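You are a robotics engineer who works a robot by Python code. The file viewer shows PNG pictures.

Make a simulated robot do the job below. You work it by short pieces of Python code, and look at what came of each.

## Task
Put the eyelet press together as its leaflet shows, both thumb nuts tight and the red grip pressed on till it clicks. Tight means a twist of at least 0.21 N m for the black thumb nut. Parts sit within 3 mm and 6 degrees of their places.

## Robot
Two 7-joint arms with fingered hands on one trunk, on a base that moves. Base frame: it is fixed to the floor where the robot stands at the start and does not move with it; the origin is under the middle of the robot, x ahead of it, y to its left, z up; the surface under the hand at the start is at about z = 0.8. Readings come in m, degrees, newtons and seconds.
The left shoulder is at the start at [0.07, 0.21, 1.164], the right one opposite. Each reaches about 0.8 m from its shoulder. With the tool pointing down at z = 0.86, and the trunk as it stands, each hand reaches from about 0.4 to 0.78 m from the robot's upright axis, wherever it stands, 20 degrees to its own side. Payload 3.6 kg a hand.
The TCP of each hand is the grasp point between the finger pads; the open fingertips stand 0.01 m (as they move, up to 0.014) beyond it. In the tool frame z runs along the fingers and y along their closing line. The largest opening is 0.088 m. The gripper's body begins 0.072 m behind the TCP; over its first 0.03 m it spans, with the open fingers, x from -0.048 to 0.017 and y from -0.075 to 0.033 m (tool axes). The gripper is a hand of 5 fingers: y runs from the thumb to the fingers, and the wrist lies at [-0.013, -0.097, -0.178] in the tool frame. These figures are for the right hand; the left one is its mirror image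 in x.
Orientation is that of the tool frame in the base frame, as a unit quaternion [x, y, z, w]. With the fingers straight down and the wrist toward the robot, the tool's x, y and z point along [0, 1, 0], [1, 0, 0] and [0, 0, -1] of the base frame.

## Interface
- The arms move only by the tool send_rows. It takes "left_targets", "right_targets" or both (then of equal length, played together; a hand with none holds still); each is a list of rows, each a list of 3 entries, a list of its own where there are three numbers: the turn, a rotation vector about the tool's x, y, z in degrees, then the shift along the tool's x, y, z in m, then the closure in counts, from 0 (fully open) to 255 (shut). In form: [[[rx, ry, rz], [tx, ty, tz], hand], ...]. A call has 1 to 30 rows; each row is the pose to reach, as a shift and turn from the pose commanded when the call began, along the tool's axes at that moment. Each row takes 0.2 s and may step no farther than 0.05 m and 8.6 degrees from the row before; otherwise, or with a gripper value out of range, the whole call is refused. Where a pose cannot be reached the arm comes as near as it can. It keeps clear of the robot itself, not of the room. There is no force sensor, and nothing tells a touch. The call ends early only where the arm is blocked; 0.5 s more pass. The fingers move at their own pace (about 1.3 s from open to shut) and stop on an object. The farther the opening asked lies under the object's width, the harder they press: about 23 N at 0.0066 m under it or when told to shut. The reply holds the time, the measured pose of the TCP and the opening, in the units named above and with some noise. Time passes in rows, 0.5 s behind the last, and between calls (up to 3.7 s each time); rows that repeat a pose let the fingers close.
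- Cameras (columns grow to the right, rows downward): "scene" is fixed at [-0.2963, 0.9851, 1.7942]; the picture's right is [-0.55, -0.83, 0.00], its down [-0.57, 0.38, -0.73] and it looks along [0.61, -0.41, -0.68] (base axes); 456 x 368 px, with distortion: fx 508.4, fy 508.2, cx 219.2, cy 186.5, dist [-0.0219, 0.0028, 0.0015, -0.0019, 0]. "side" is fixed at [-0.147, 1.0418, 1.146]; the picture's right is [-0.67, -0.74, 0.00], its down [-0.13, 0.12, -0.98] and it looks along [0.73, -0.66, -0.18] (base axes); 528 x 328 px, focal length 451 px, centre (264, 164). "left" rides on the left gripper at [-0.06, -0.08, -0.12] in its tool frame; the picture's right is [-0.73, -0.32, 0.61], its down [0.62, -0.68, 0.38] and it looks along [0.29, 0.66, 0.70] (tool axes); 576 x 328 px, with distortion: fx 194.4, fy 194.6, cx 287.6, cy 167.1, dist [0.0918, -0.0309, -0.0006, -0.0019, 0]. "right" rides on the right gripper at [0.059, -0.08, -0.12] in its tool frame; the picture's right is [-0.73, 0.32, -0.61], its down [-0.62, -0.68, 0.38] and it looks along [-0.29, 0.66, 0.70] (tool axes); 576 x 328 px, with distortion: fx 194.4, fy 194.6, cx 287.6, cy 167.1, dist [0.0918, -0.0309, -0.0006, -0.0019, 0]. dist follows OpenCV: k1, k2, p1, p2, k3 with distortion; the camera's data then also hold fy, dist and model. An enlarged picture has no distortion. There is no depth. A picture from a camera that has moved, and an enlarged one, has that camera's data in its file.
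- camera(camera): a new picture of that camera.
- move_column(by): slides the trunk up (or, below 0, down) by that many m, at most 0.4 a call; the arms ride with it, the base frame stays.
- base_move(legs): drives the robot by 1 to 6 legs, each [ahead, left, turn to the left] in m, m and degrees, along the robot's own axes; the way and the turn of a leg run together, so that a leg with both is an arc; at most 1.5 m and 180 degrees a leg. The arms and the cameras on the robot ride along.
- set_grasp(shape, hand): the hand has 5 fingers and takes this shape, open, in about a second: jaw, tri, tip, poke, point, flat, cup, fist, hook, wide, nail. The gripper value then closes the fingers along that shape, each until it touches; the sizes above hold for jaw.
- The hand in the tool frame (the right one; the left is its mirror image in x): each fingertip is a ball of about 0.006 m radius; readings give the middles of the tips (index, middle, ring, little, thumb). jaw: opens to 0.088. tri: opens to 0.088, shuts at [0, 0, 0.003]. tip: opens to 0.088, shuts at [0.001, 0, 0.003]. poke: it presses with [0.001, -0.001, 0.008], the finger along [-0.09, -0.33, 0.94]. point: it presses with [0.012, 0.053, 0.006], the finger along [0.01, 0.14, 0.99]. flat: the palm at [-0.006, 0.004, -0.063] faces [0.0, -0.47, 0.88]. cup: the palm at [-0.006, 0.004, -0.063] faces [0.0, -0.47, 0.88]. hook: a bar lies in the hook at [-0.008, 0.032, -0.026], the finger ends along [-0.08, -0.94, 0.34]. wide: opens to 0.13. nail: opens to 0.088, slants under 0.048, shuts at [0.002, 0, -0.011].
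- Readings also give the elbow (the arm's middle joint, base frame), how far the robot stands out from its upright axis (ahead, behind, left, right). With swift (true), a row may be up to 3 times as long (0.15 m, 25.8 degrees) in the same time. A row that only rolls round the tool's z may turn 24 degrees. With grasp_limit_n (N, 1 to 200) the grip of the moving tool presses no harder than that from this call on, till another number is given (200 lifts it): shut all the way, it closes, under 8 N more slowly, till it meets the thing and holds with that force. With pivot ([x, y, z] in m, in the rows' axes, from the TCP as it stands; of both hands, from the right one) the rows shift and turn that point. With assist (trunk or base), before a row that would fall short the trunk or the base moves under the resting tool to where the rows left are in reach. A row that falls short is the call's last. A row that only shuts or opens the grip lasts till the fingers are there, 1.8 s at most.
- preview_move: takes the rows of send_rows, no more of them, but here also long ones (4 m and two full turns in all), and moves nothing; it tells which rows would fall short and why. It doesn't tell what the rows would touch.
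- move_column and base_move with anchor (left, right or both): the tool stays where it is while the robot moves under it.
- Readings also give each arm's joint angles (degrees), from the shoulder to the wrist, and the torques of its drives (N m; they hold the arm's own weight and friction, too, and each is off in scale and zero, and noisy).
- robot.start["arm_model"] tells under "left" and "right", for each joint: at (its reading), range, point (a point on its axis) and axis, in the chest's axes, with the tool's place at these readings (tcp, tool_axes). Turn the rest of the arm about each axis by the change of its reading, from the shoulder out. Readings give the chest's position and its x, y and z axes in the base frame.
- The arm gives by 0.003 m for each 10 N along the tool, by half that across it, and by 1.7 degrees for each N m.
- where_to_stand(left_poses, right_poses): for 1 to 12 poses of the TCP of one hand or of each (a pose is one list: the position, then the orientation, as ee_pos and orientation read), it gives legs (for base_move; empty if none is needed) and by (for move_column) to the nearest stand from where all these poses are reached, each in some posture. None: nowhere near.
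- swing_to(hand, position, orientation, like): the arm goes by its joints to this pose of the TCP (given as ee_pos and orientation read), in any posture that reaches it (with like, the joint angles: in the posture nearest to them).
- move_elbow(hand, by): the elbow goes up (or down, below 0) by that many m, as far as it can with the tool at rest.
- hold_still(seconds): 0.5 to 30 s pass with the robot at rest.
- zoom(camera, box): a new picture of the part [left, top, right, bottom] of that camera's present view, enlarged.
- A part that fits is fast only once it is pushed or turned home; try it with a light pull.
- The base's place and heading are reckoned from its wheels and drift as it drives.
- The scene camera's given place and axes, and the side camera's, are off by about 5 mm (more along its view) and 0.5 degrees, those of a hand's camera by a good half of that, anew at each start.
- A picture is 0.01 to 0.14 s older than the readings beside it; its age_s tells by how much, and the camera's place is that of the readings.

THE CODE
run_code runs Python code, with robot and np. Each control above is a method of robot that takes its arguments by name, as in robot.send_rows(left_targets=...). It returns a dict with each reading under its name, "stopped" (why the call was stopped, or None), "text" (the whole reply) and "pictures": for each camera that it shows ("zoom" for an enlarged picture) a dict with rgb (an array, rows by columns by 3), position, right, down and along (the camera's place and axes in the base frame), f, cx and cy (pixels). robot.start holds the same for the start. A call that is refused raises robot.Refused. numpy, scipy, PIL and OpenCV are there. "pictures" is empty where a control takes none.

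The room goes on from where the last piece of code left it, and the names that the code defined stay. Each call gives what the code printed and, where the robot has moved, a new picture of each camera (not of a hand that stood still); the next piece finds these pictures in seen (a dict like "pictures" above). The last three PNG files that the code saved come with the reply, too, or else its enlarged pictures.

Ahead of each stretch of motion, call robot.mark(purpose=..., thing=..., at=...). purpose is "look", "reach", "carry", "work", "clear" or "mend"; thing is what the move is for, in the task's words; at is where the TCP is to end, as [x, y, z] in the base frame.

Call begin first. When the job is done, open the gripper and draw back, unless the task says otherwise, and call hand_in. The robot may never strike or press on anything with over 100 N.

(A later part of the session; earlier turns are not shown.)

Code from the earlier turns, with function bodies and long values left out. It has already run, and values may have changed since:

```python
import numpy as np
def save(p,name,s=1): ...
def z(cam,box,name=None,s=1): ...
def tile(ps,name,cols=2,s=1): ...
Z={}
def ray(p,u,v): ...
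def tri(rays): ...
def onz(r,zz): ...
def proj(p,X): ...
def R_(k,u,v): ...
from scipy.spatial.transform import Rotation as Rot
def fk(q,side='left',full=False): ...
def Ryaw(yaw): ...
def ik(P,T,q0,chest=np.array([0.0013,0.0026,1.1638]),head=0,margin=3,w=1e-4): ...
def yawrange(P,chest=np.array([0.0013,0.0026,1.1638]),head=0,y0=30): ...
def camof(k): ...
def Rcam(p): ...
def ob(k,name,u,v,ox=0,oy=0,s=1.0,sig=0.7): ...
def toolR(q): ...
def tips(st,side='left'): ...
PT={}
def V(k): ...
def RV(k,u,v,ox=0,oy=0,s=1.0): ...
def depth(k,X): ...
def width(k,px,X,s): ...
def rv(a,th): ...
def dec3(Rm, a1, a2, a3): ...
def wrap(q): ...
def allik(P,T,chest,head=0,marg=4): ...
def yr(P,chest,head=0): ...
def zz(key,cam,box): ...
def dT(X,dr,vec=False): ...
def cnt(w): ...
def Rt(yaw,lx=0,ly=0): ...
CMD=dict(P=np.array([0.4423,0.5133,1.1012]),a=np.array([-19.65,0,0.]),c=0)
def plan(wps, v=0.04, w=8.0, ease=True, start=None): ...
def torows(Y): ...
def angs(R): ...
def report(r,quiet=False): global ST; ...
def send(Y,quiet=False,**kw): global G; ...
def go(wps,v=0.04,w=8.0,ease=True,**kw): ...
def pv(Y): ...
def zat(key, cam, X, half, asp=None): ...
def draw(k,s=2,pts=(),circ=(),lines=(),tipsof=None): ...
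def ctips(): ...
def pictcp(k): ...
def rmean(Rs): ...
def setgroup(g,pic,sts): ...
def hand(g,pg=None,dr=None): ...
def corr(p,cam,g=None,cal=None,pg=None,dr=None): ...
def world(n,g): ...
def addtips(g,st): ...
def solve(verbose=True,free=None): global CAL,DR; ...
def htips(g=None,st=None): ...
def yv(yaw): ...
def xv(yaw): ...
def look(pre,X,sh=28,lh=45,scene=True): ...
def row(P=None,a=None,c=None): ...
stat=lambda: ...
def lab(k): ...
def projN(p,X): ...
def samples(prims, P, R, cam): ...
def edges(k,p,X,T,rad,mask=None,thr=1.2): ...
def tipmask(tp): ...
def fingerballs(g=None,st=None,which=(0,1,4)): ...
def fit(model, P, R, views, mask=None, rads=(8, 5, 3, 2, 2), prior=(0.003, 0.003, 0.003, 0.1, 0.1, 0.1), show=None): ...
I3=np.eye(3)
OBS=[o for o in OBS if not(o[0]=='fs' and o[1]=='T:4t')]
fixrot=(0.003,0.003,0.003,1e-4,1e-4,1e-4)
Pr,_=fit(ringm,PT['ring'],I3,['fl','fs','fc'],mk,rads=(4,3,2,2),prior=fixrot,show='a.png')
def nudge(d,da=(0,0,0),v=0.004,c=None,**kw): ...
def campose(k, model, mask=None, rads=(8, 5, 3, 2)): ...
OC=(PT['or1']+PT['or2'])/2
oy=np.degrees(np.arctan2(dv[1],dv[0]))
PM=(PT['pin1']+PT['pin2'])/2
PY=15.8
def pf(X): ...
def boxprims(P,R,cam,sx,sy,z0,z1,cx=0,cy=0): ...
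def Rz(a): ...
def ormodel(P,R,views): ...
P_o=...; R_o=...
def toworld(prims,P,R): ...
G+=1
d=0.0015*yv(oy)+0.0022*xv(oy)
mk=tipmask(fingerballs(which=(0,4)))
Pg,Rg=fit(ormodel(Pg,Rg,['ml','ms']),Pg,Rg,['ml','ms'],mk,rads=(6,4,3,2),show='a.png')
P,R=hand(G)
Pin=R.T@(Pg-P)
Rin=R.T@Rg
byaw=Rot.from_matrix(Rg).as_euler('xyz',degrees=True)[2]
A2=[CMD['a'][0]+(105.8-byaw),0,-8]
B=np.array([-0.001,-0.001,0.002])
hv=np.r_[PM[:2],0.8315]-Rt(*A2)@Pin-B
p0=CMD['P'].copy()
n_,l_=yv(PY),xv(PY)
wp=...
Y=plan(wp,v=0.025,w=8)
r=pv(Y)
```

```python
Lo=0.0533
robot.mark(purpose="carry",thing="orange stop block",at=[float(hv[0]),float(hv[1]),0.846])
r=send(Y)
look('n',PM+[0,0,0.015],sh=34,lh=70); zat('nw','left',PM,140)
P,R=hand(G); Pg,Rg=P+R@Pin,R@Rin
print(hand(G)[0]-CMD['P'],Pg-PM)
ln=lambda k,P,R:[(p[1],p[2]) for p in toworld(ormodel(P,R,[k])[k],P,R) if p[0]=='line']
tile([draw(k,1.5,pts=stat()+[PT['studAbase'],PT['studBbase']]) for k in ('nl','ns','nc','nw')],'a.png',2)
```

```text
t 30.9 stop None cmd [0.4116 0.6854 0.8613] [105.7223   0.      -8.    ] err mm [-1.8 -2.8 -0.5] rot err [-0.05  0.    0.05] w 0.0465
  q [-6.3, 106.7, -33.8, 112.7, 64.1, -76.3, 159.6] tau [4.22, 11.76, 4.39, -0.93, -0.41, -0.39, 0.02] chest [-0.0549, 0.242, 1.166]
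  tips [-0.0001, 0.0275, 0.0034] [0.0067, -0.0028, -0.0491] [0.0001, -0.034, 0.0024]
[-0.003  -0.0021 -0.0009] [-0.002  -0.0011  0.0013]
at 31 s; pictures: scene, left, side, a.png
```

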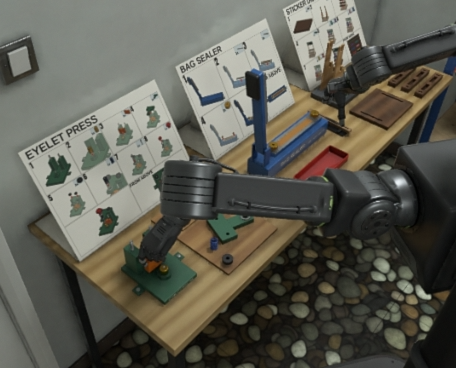

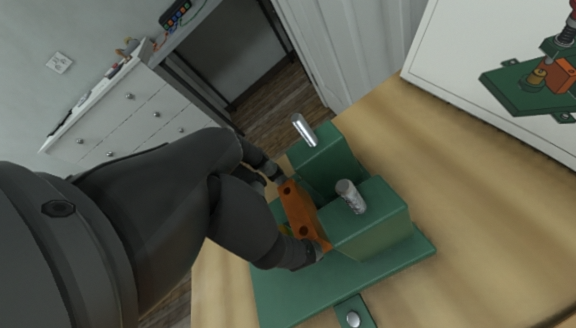

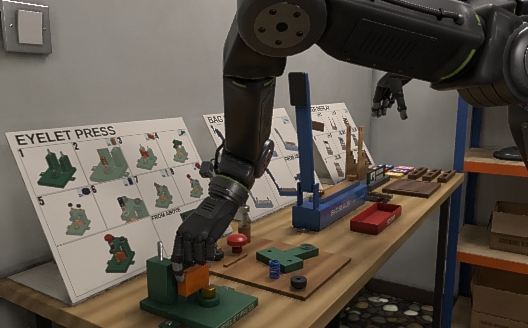

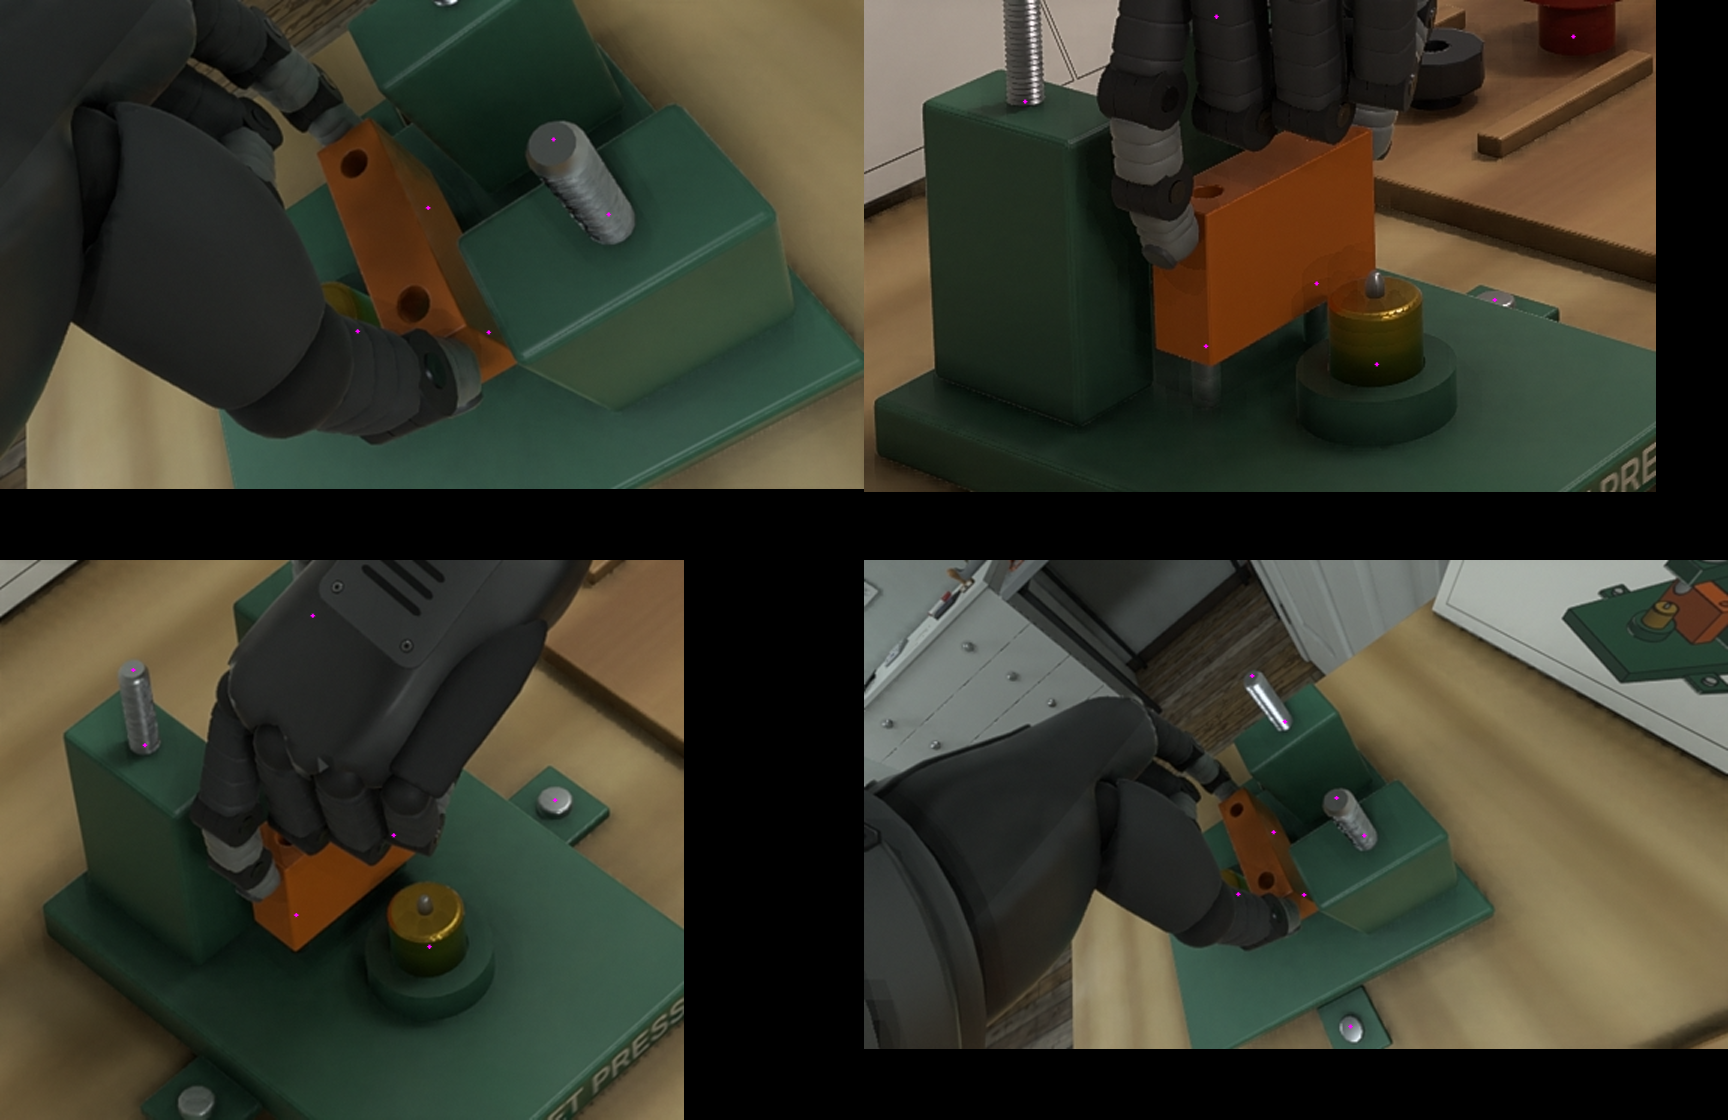

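```python
g=G
ob('nl','studBtop',552,146,0,0,1.5,1.2); ob('nw','studAtop',1252,678,864,559.5,1.5); ob('nw','tabR',1351,1028,864,559.5,1.5,1); ob('nw','studBtop',1336,802,864,559.5,1.5,1)
ob('nl','T:o1',353,163,0,0,1.5,1); ob('nl','T:o2',413,303,0,0,1.5,1); ob('ns','T:o1',1207,191,864,0,1.5,1.5)
ob('nl','T:oc',322,152,0,0,1.5,2); ob('ns','T:oc',1204,214,864,0,1.5,1)
ob('nl','T:oc2',403,360,0,0,1.5,50); ob('ns','T:oc2',1372,128,864,0,1.5,1)
OBS=[o for o in OBS if o[1] not in('T:o2','T:oc2')]
ob('ns','T:ob',1210,366,864,0,1.5,1); ob('nc','T:ob',296,951,0,559.5,1.5,1)
sd=solve(); print(hand(G)[0]-CMD['P'],angs(hand(G)[1]))
PM=(PT['pin1']+PT['pin2'])/2
P,R=hand(G); Pg,Rg=P+R@Pin,R@Rin
mk=tipmask(fingerballs(which=(0,4))+[(Pr+[0,0,h],0.0105) for h in (0.004,0.012)]+[(P+R@np.array([x,y,-0.033]),0.012) for x in (0.008,0.022,0.036) for y in (0.0,0.012,0.026)])
vs=['nl','ns','nc']
Pg,Rg=fit(ormodel(Pg,Rg,vs),Pg,Rg,vs,mk,rads=(6,4,3,2),show='a.png')
print(Pg,Rot.from_matrix(Rg).as_euler('xyz',degrees=True),R.T@(Pg-P),Pin)
for s,n in ((1,'pin1'),(-1,'pin2')): print(n,(Pg+Rg@[s*0.018,0,0]-PT[n])*1000)
```

```text
scene [ 0.0007 -0.003   0.0065] [ 0.3423 -0.5539  0.4687]
side [0.0014 0.0023 0.0032] [-0.2274  0.1513  0.0793]
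left [-0.0009 -0.003   0.0023] [0.1226 0.0558 0.0786]
drift [ 0.0018 -0.0006] 0.574538979959245 cost 148.94933095056754 549
pg 5 [ 0.4046 -0.7686 -0.4247] [-0.028   0.0125 -0.0082]
pg 8 [-0.1215 -0.4082 -0.0727] [-0.0075  0.0219  0.0501]
pg 12 [-0.3128  1.2354 -0.9748] [-0.0213  0.013   0.0171]
res l1 plungtop [-3.4 -1.9]
res lf T:0r [4.3 3.7]
res nl T:oc [30.4 11.5]
res ns T:ob [-0.1  5.9]
[-0.0033 -0.0009 -0.0019] (np.float64(105.64034155833761), array([-0.0285,  0.0625,  0.0867]))
   nl n 188 inl 175 med 0.26
   ns n 115 inl 101 med 0.29
   nc n 25 inl 25 med 0.47
[0.411  0.6813 0.8292] [  0.2887   0.4024 105.7124] [ 0.0025 -0.0038  0.0301] [ 0.0029 -0.0029  0.0317]
pin1 [-1.8197 -0.1912  1.5144]
pin2 [-1.8172 -0.3222  1.6182]
at 31 s; pictures: a.png
```

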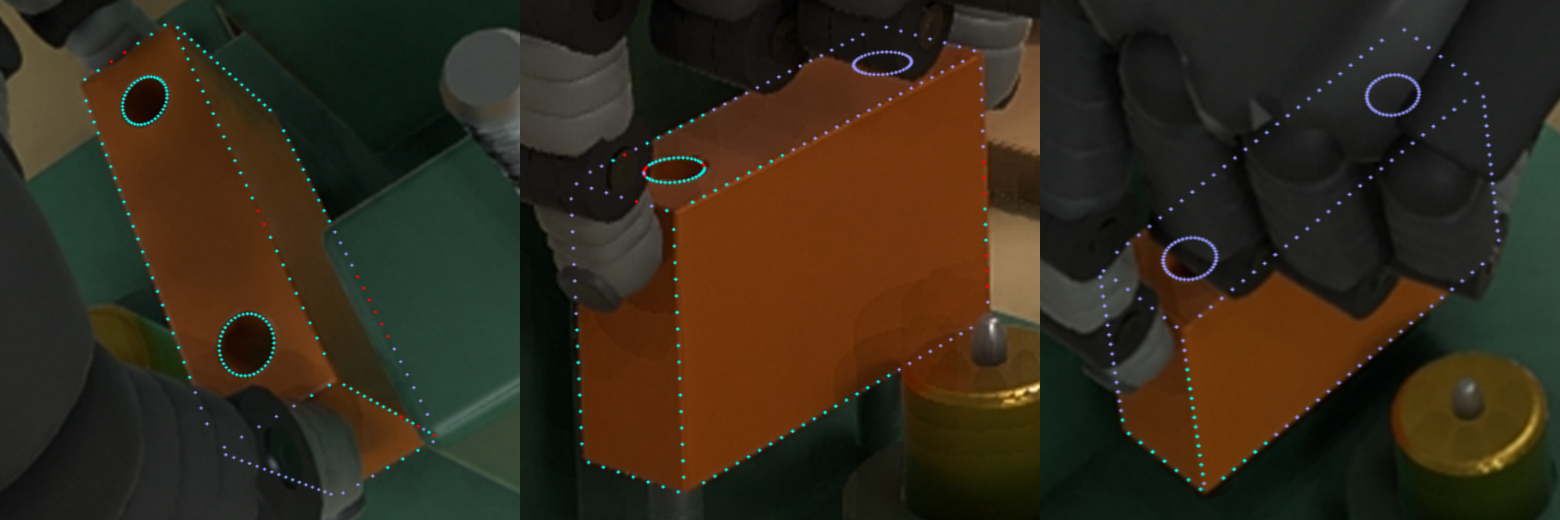

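```python
OBS=[o for o in OBS if o[1] not in('T:oc','T:ob')]
sd=solve(False); print(hand(G)[0]-CMD['P'])
pinm=[('cyl',(0,0,0),0.0029,-0.011,-0.004),('circ',(0,0,0),0.0018,'far')]
for n,vs in (('pin1',['s1','c1','ip','ipc','fs','fc','l3']),('pin2',['s1','c1','ipc','fl','l3'])):
    Pp,_=fit(pinm,PT[n],I3,vs,rads=(3,2,2),prior=fixrot,show=n+'.png'); print(n,Pp,(Pp-PT[n])*1000)
Pg,Rg=fit(ormodel(Pg,Rg,['nl','ns','nc']),Pg,Rg,['nl','ns','nc'],mk,rads=(3,2))
for s,n in ((1,'pin1'),(-1,'pin2')): print(n,(Pg+Rg@[s*0.018,0,0]-PT[n])*1000)
```

```text
[-0.0028 -0.0016 -0.0005]
   s1 n 28 inl 28 med 0.01
   c1 n 27 inl 27 med 0.24
   ip n 26 inl 25 med 0.25
   ipc n 28 inl 27 med 0.24
   fs n 28 inl 28 med 0.26
   fc n 25 inl 24 med 0.25
   l3 n 26 inl 13 med 1.11
pin1 [0.4082 0.699  0.8271] [ 0.311   0.0683 -0.0654]
   s1 n 28 inl 26 med 0.41
   c1 n 26 inl 26 med 0.31
   ipc n 25 inl 22 med 0.32
   fl n 26 inl 26 med 0.48
   l3 n 24 inl 23 med 0.49
pin2 [0.4177 0.6649 0.8278] [0.0387 0.4425 0.4377]
   nl n 187 inl 167 med 0.27
   ns n 120 inl 110 med 0.26
   nc n 26 inl 26 med 0.24
pin1 [-2.0529  0.0019  1.7558]
pin2 [-2.2254 -0.1247  1.6078]
at 31 s; pictures: pin1.png, pin2.png
```

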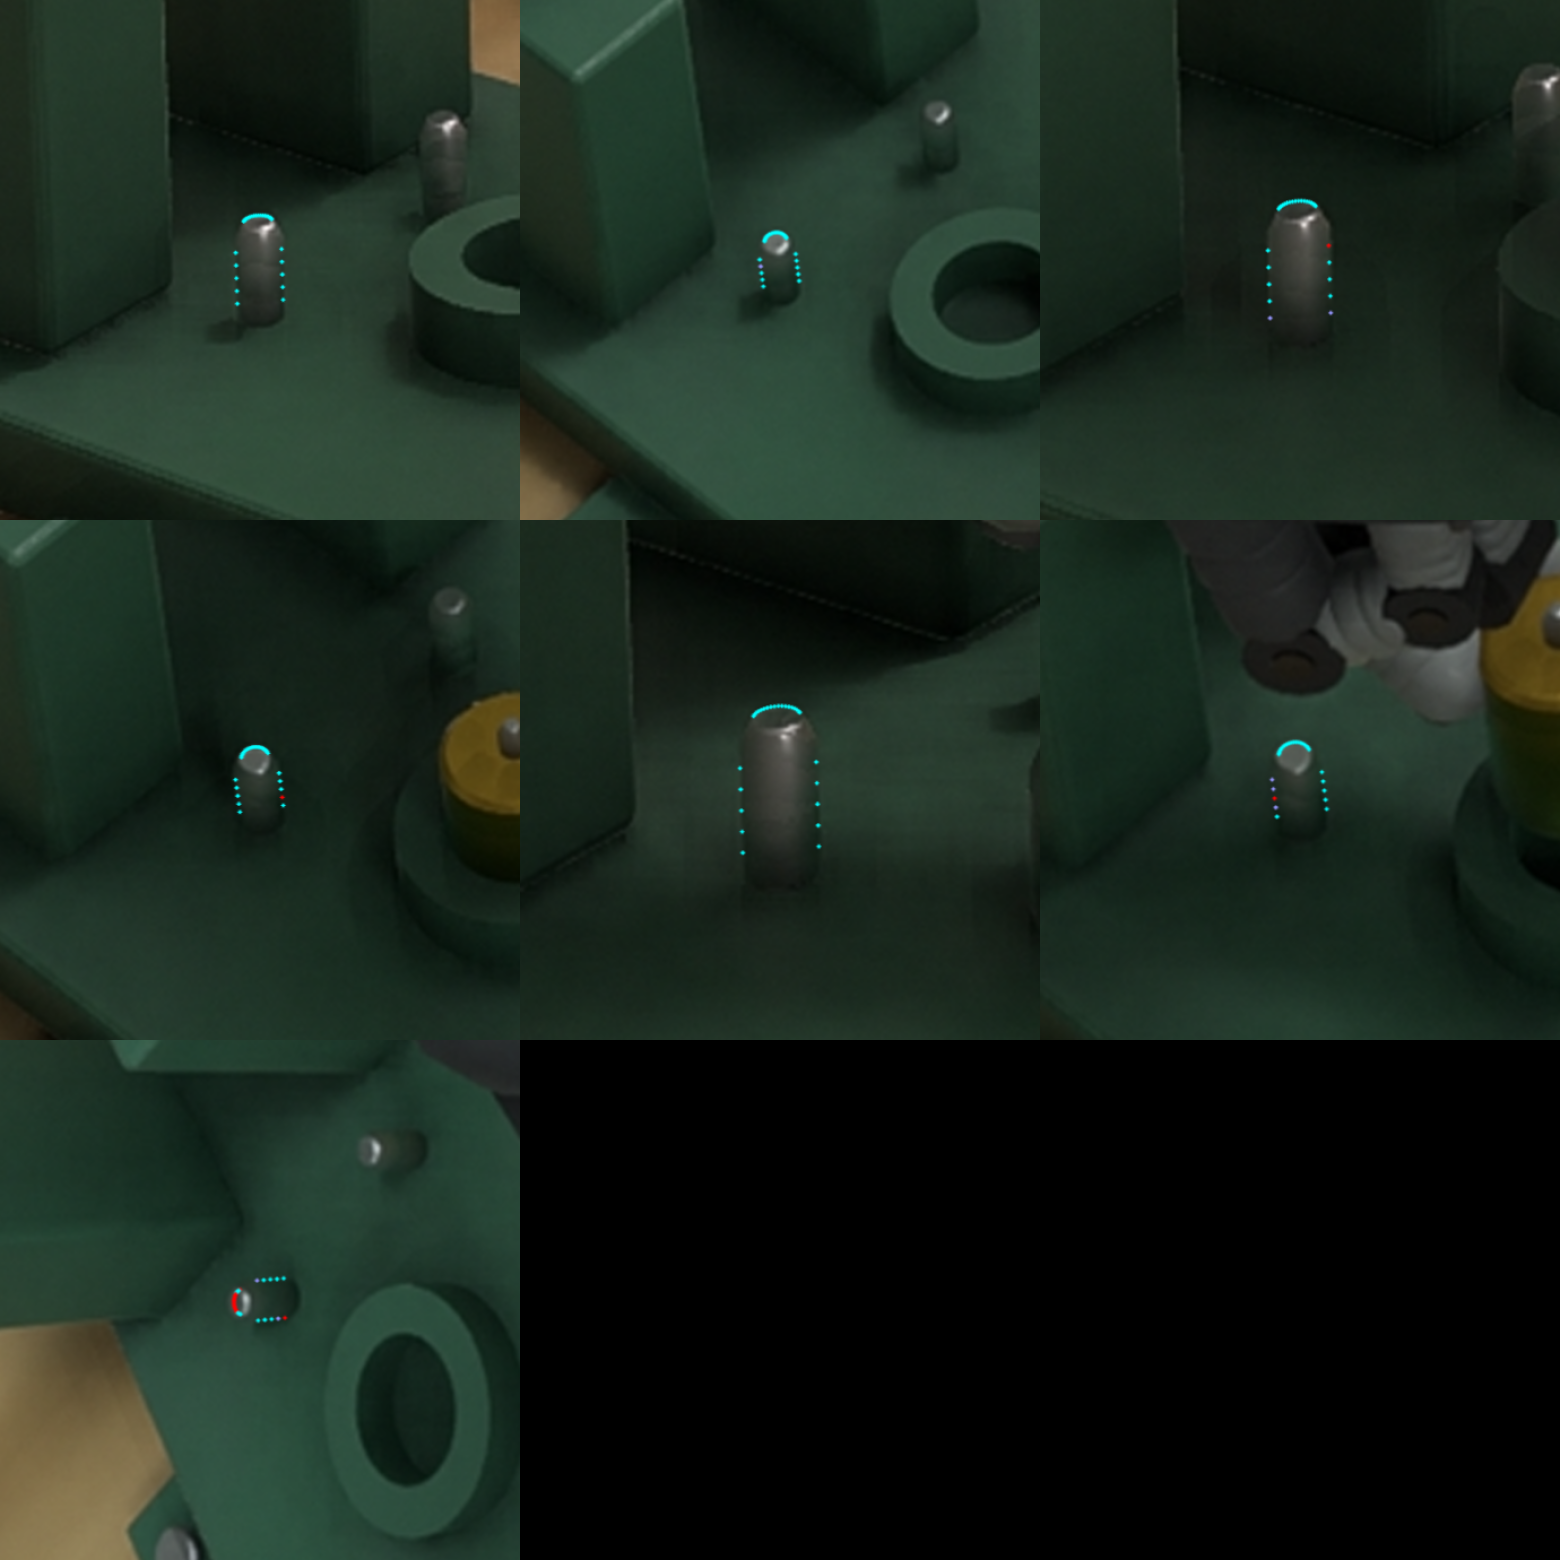

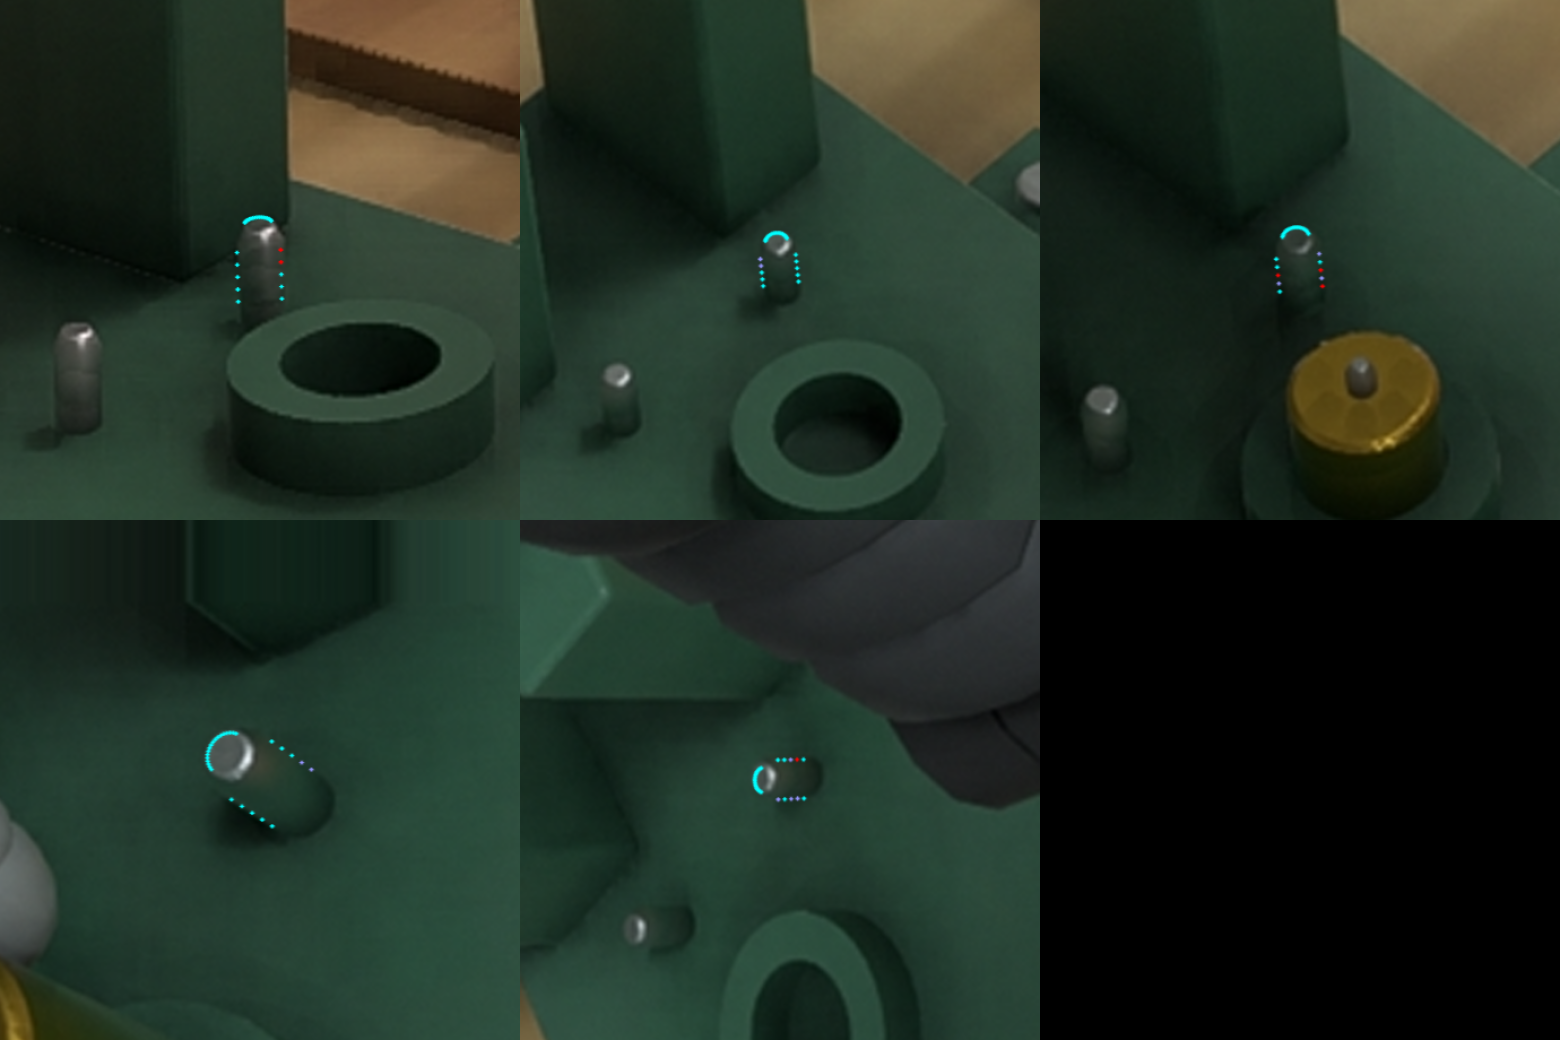

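```python
r=nudge([0.0023,0.0003,-0.0003])
look('o',PM+[0,0,0.015],sh=34,lh=70)
def pressmodel():
    SM=(PT['studAtop']+PT['studBtop'])/2
    return [('circ',PT[n],0.0029,'all') for n in('studAtop','studBtop')]+[('cyl',PT[n]*[1,1,0],0.0038,0.882,0.905) for n in('studAtop','studBtop')]
P,R=hand(G)
mk=tipmask(fingerballs(which=(0,4))+[(Pr+[0,0,h],0.0105) for h in (0.004,0.012)]+[(P+R@np.array([x,y,-0.033]),0.012) for x in (0.008,0.022,0.036) for y in (0.0,0.012,0.026)])
vs=['os','oc']; Pg2,Rg2=fit(ormodel(Pg,Rg,vs),Pg+[0.002,0,0],Rg,vs,mk,rads=(6,4,3,2),prior=(.003,.003,.003,.003,.003,.003),show='a.png')
Pg1,Rg1=fit(ormodel(Pg,Rg,['ns','nc']),Pg,Rg,['ns','nc'],mk,rads=(3,2),prior=(.003,.003,.003,.003,.003,.003))
print((Pg2-Pg1)*1000)
for s,n in ((1,'pin1'),(-1,'pin2')): print(n,(Pg2+Rg2@[s*0.018,0,0]-PT[n])*1000)
```

```text
t 31.4 stop None cmd [0.4139 0.6857 0.861 ] [105.7223   0.      -8.    ] err mm [-2.7 -1.5 -0.4] rot err [-0.05  0.    0.05] w 0.0465
  q [-8.0, 107.3, -32.3, 112.4, 64.7, -75.8, 159.6] tau [4.46, 12.36, 4.61, -0.78, -0.24, -0.36, 0.08] chest [-0.055, 0.2427, 1.1639]
  tips [-0.0001, 0.0275, 0.0034] [0.0067, -0.0028, -0.0491] [0.0001, -0.034, 0.0024]
   os n 122 inl 116 med 0.25
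   oc n 33 inl 32 med 0.24
   ns n 120 inl 111 med 0.26
   nc n 29 inl 29 med 0.02
[ 2.2662  0.3466 -1.062 ]
pin1 [-0.0039  0.4549  0.828 ]
pin2 [-0.3785  0.2729  0.7471]
at 31 s; pictures: scene, side, a.png
```

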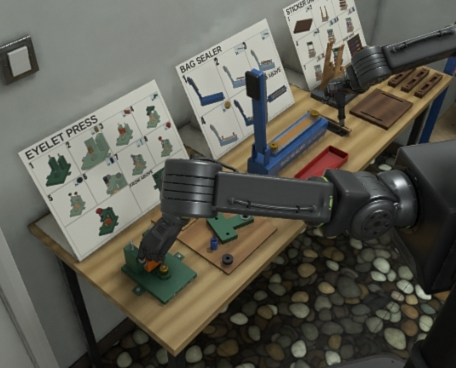

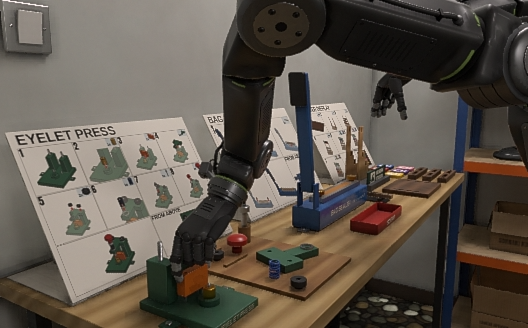

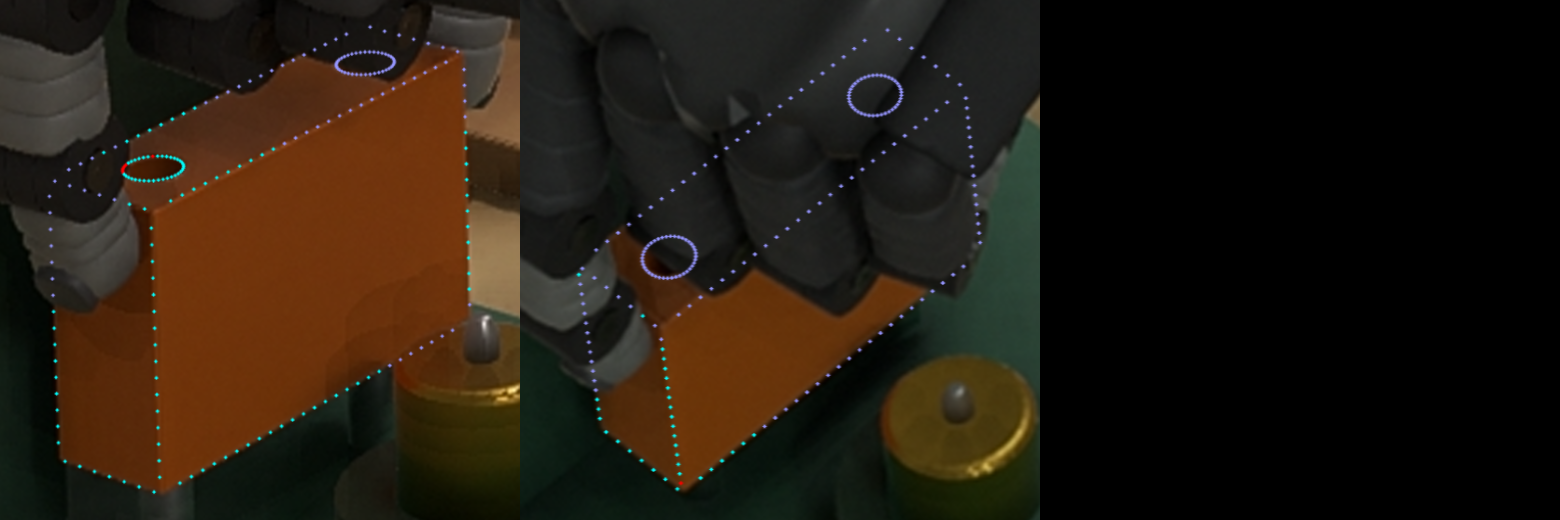

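```python
p0=CMD['P'].copy()
Y=np.array([row(p0+[0.0002,-0.0001,-h]) for h in (0.0015,0.004,0.007,0.011,0.014,0.0155)])
r=send(Y)
look('p',PM+[0,0,0.005],sh=34,lh=70)
P,R=hand(G)
mk=tipmask(fingerballs(which=(0,4))+[(Pr+[0,0,h],0.0105) for h in (0.004,0.012)]+[(Pr+[0,0,-0.004],0.018)]+[(P+R@np.array([x,y,-0.033]),0.012) for x in (0.008,0.022,0.036) for y in (0.0,0.012,0.026)])
vs=['ps','pc']; Pg3,Rg3=fit(ormodel(Pg,Rg,vs),np.r_[PM[:2],0.814],Rg,vs,mk,rads=(6,4,3,2),show='a.png')
print(Pg3,Rot.from_matrix(Rg3).as_euler('xyz',degrees=True),Pg3-PM)
```

```text
t 32.9 stop None cmd [0.4141 0.6856 0.8455] [105.7223   0.      -8.    ] err mm [-2.  -0.9  1.1] rot err [-0.05  0.    0.05] w 0.0465
  q [-18.4, 108.5, -26.4, 110.8, 64.9, -71.8, 162.2] tau [4.67, 10.71, 3.64, -0.68, -0.37, -0.42, 0.05] chest [-0.0549, 0.2426, 1.1648]
  tips [-0.0001, 0.0275, 0.0034] [0.0067, -0.0028, -0.0491] [0.0001, -0.034, 0.0024]
   ps n 107 inl 97 med 0.24
   pc n 32 inl 31 med 0.22
[0.4127 0.6821 0.8146] [  1.4926   0.1636 105.0336] [-0.0001  0.0006 -0.0131]
at 33 s; pictures: scene, left, side, a.png
```

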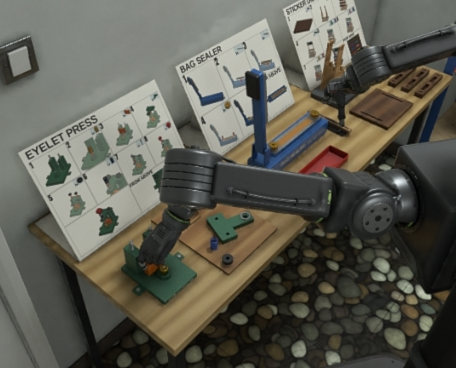

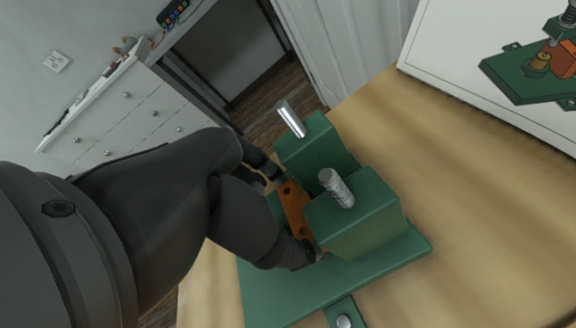

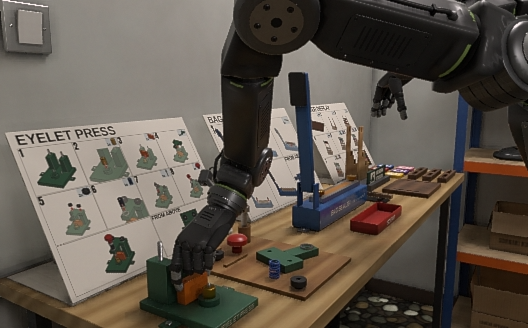

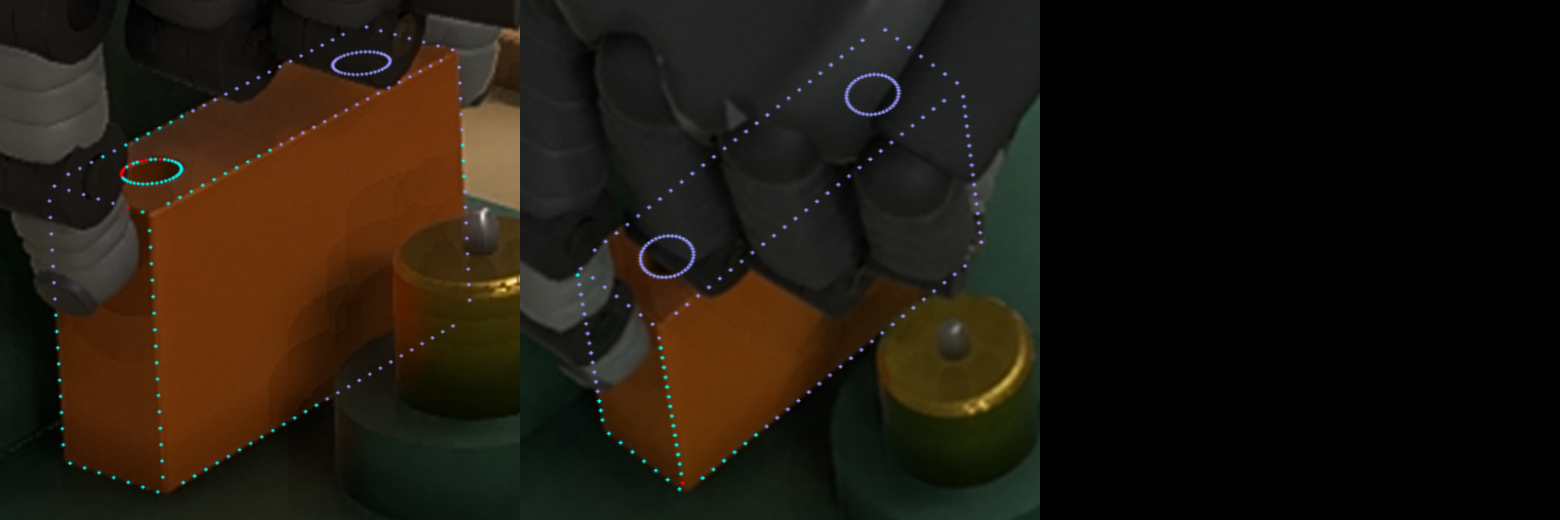

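```python
HM=(PT['h1']+PT['h2'])/2; dv=PT['h1']-PT['h2']; hy=np.degrees(np.arctan2(dv[1],dv[0])); print(HM,hy,np.linalg.norm(dv))
def hf(X): d=X-HM; return np.round(np.array([d@yv(hy),d@xv(hy),d[2]])*1000,1)
for n in ('ha','hb','hc','htop','hbot','hring'): print(n,hf(PT[n]))
for n,(u,v) in dict(d=(1249,729),e=(1302,795),f=(1116,871),g=(1158,937)).items(): print(n,hf(onz(RV('c4',u,v,775.2,634.1,1.7),HM[2])))
for u,v in [(721,175),(826,235),(682,392),(774,466)]: print(hf(onz(RV('l5',u,v,0,0,1.5),HM[2])))
HG=HM-0.041*xv(hy)
p0=CMD['P'].copy(); c=cnt(0.066)
robot.mark(purpose="clear",thing="orange stop block",at=[HG[0],HG[1],0.89])
wp=[(p0+[0,0,0.035]-0.005*n_,CMD['a'],c),(p0-0.022*n_-0.035*l_+[0,0,0.07],[88,0,-6],c),(np.r_[HG[:2],0.92]+[-0.003,0.06,0],[12,0,-1],c),(np.r_[HG[:2],0.89],[hy,0,0],c)]
Y=np.vstack([row(c=c),plan(wp,v=0.035,start=dict(P=p0,a=CMD['a'],c=c))]); pv(Y)
r=send(Y,grasp_limit_n=200)
robot.mark(purpose="reach",thing="green head plate",at=[HG[0],HG[1],0.82])
r=robot.set_grasp(shape='tri',hand='left'); CMD['c']=0; report(r)
look('q',HM-0.02*xv(hy),sh=34,lh=85,scene=False); zat('qp','side',PM+[0,0,0.02],40); zat('qpc','scene',PM+[0,0,0.02],40)
tile([draw(k,1.5,pts=stat()+[PT[n] for n in('h1','h2','hring','ha','hb','hc','htop')]) for k in ('ql','qs','qp','qpc')],'a.png',2)
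```

```text
[0.4317 0.4782 0.8243] -4.290972308558296 0.06005449405979468
ha [43.3 22.6 -0.2]
hb [ 43.4 -21.4  -0. ]
hc [ 15.6 -22.6  -0.2]
htop [-43.9  22.7  -0. ]
hbot [-43.7  22.5 -15.5]
hring [ -0.5 -69.6   4.4]
d [ 15.  -87.5   0. ]
e [-15.8 -87.3   0. ]
f [-16.2 -23.2   0. ]
g [-44.2 -21.1   0. ]
[ 15.9 -87.4   0. ]
[-16.2 -87.2   0. ]
[-16.3 -22.3   0. ]
[-44.9 -20.8   0. ]
18 every row is in reach
left fingertips at the last pose, as now bent (base frame): [[0.453, 0.434, 0.888], [0.425, 0.443, 0.94], [0.424, 0.457, 0.946], [0.424, 0.467, 0.951], [0.392, 0.439, 0.888]]
t 37.9 stop None cmd [0.4286 0.4374 0.89  ] [-4.291  0.    -0.   ] err mm [-2.2 -2.3  0.7] rot err [0.25 0.07 0.17] w 0.0667
  q [-25.9, 121.6, -12.5, 138.2, 23.7, -44.2, 114.3] tau [5.75, 7.16, 3.84, -0.43, -0.36, -0.24, 0.03] chest [-0.0535, 0.2421, 1.1643]
  tips [0.0005, 0.0382, 0.0018] [0.007, -0.003, -0.0404] [0.0004, -0.0401, 0.0029]
t 38.8 stop None cmd [0.4286 0.4374 0.89  ] [-4.291  0.    -0.   ] err mm [-2.  -2.2  0.4] rot err [ 0.24 -0.09  0.01] w 0.0801
  q [-25.9, 121.6, -12.6, 138.1, 23.6, -44.2, 114.3] tau [6.32, 7.51, 3.6, 0.03, -0.32, -0.2, 0.07] chest [-0.0534, 0.2422, 1.1643]
  tips [-0.0075, 0.0494, 0.0019] [0.0064, 0.0446, 0.004] [0.0, -0.05, 0.0016]
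at 39 s; pictures: scene, left, side, a.png
```

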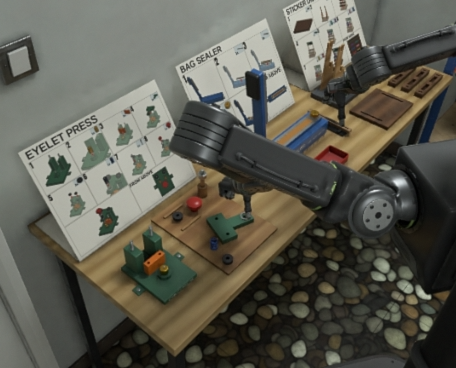

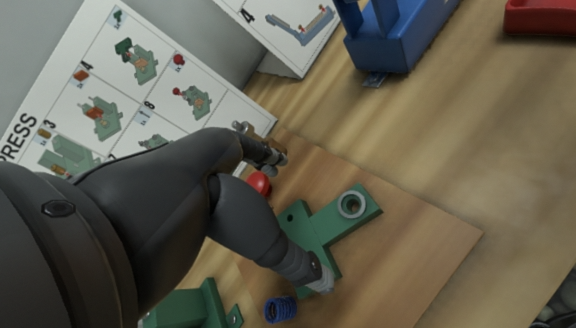

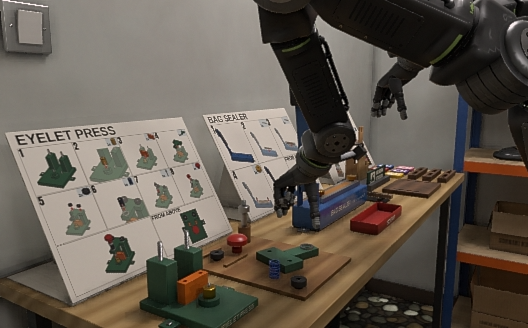

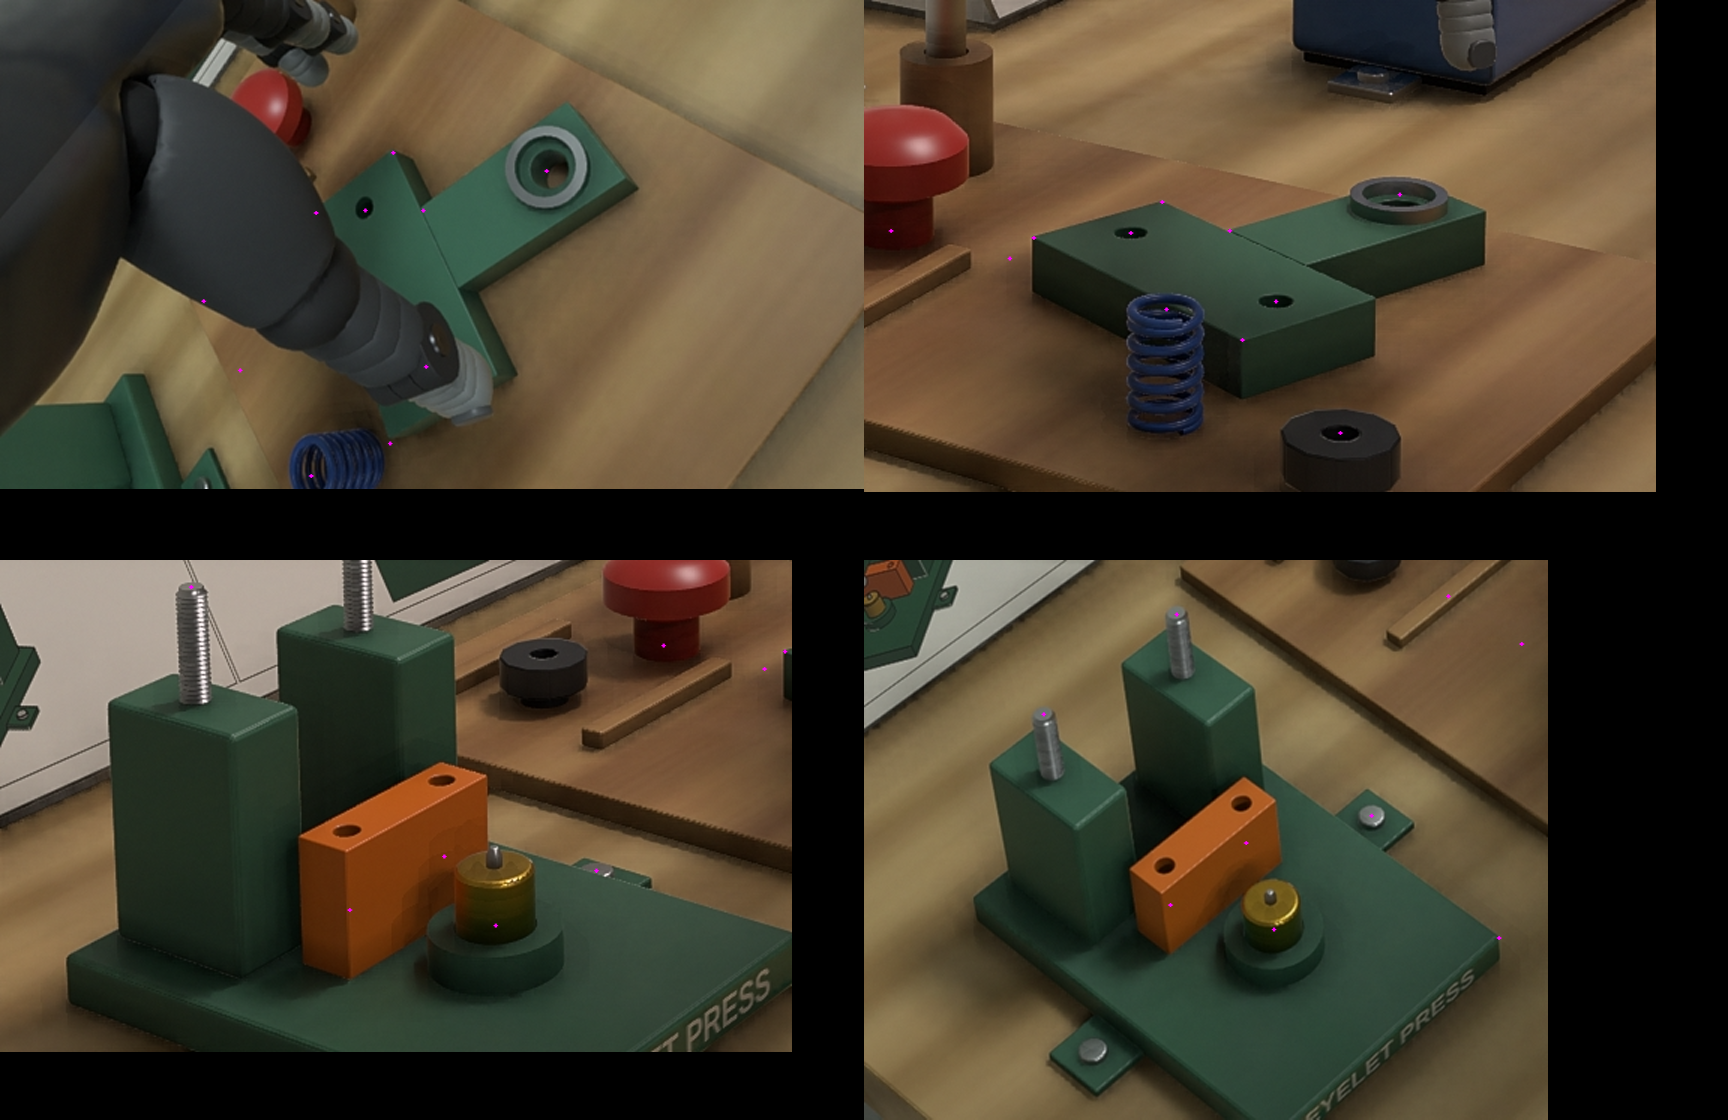

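```python
HT=0.0157
def headmodel(P,R,views):
    o={}
    for k in views:
        c=R.T@(V(k)['position']-P)
        pts=[(0.044,0.0222),(-0.044,0.0222),(-0.044,-0.022),(-0.016,-0.022),(-0.016,-0.0874),(0.016,-0.0874),(0.016,-0.022),(0.044,-0.022)]
        L=[];vis=[]
        for i in range(8):
            a,b=np.array(pts[i]),np.array(pts[(i+1)%8]); t=b-a; nrm=np.array([t[1],-t[0]]); v=(c[:2]-a)@nrm>0; vis.append(v)
            L.append(('line',(*a,0),(*b,0)))
            if v: L.append(('line',(*a,-HT),(*b,-HT)))
        for i in range(8):
            if (vis[i] or vis[i-1]) and i not in(3,6): L.append(('line',(*pts[i],0),(*pts[i],-HT)))
        o[k]=L+[('circ',(s*0.03,0,0),0.0043,'all') for s in(1,-1)]+[('circ',(0,-0.07,0.0042),0.0134,'all'),('circ',(0,-0.07,0.0042),0.0101,'all')]
    return o
vs=['qs','c4','l5','l6','l2']
P_h,R_h=fit(headmodel(HM,Rz(hy),vs),HM,Rz(hy),vs,rads=(4,3,2),prior=(.003,.003,.003,1e-4,1e-4,.1)); hy=Rot.from_matrix(R_h).as_euler('xyz',degrees=True)[2]; print(P_h,hy)
HG=P_h-0.0405*xv(hy); B=np.array([-0.002,-0.0018,0.001]); c=cnt(0.045)
p1=np.r_[HG[:2],0.836]-B
Y=plan([(p1+[0,0,0.025],[hy],c),(p1,[hy],c)],v=0.014); Y[:,6]=c
r=send(Y)
look('r',HG,sh=34,lh=70)
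print(campose('rl',toworld(headmodel(P_h,R_h,['rl'])['rl'],P_h,R_h),tipmask(fingerballs())))
print('hand-cmd',hand(G)[0]-CMD['P']); print('tips in head frame',(htips()[[0,1,4]]-P_h)@R_h*1000)
tile([draw(k,1.5,pts=[PT[n] for n in('h1','h2','hring','ha','hb','hc','htop')],tipsof=htips()) for k in ('rl','rs')],'a.png',2)
```

```text
qs n 470 inl 454 med 0.25
   c4 n 469 inl 440 med 0.48
   l5 n 354 inl 308 med 0.26
   l6 n 427 inl 418 med 0.25
   l2 n 482 inl 430 med 0.25
[0.4317 0.4785 0.8242] -4.278911460171153
t 40.7 stop None cmd [0.4307 0.4399 0.835 ] [-4.2789  0.      0.    ] err mm [-2.7 -1.6  0.2] rot err [0.25 0.07 0.02] w 0.0449
  q [-43.2, 114.1, -2.3, 132.5, 15.4, -47.6, 114.7] tau [6.13, 5.83, 3.97, 0.47, -0.41, -0.24, 0.05] chest [-0.0534, 0.2422, 1.1638]
  tips [-0.0067, 0.0277, 0.0041] [0.0086, 0.0291, 0.0043] [0.0013, -0.0287, 0.0031]
   rl n 260 inl 218 med 0.44
[-0.0006 -0.0007 -0.0005]
hand-cmd [-0.003  -0.0005  0.0003]
tips in head frame [[ 26.5497 -46.0711   6.7284]
 [ 27.9686 -30.7721   6.5905]
 [-29.8362 -38.0043   7.9596]]
at 41 s; pictures: scene, left, side, a.png
```

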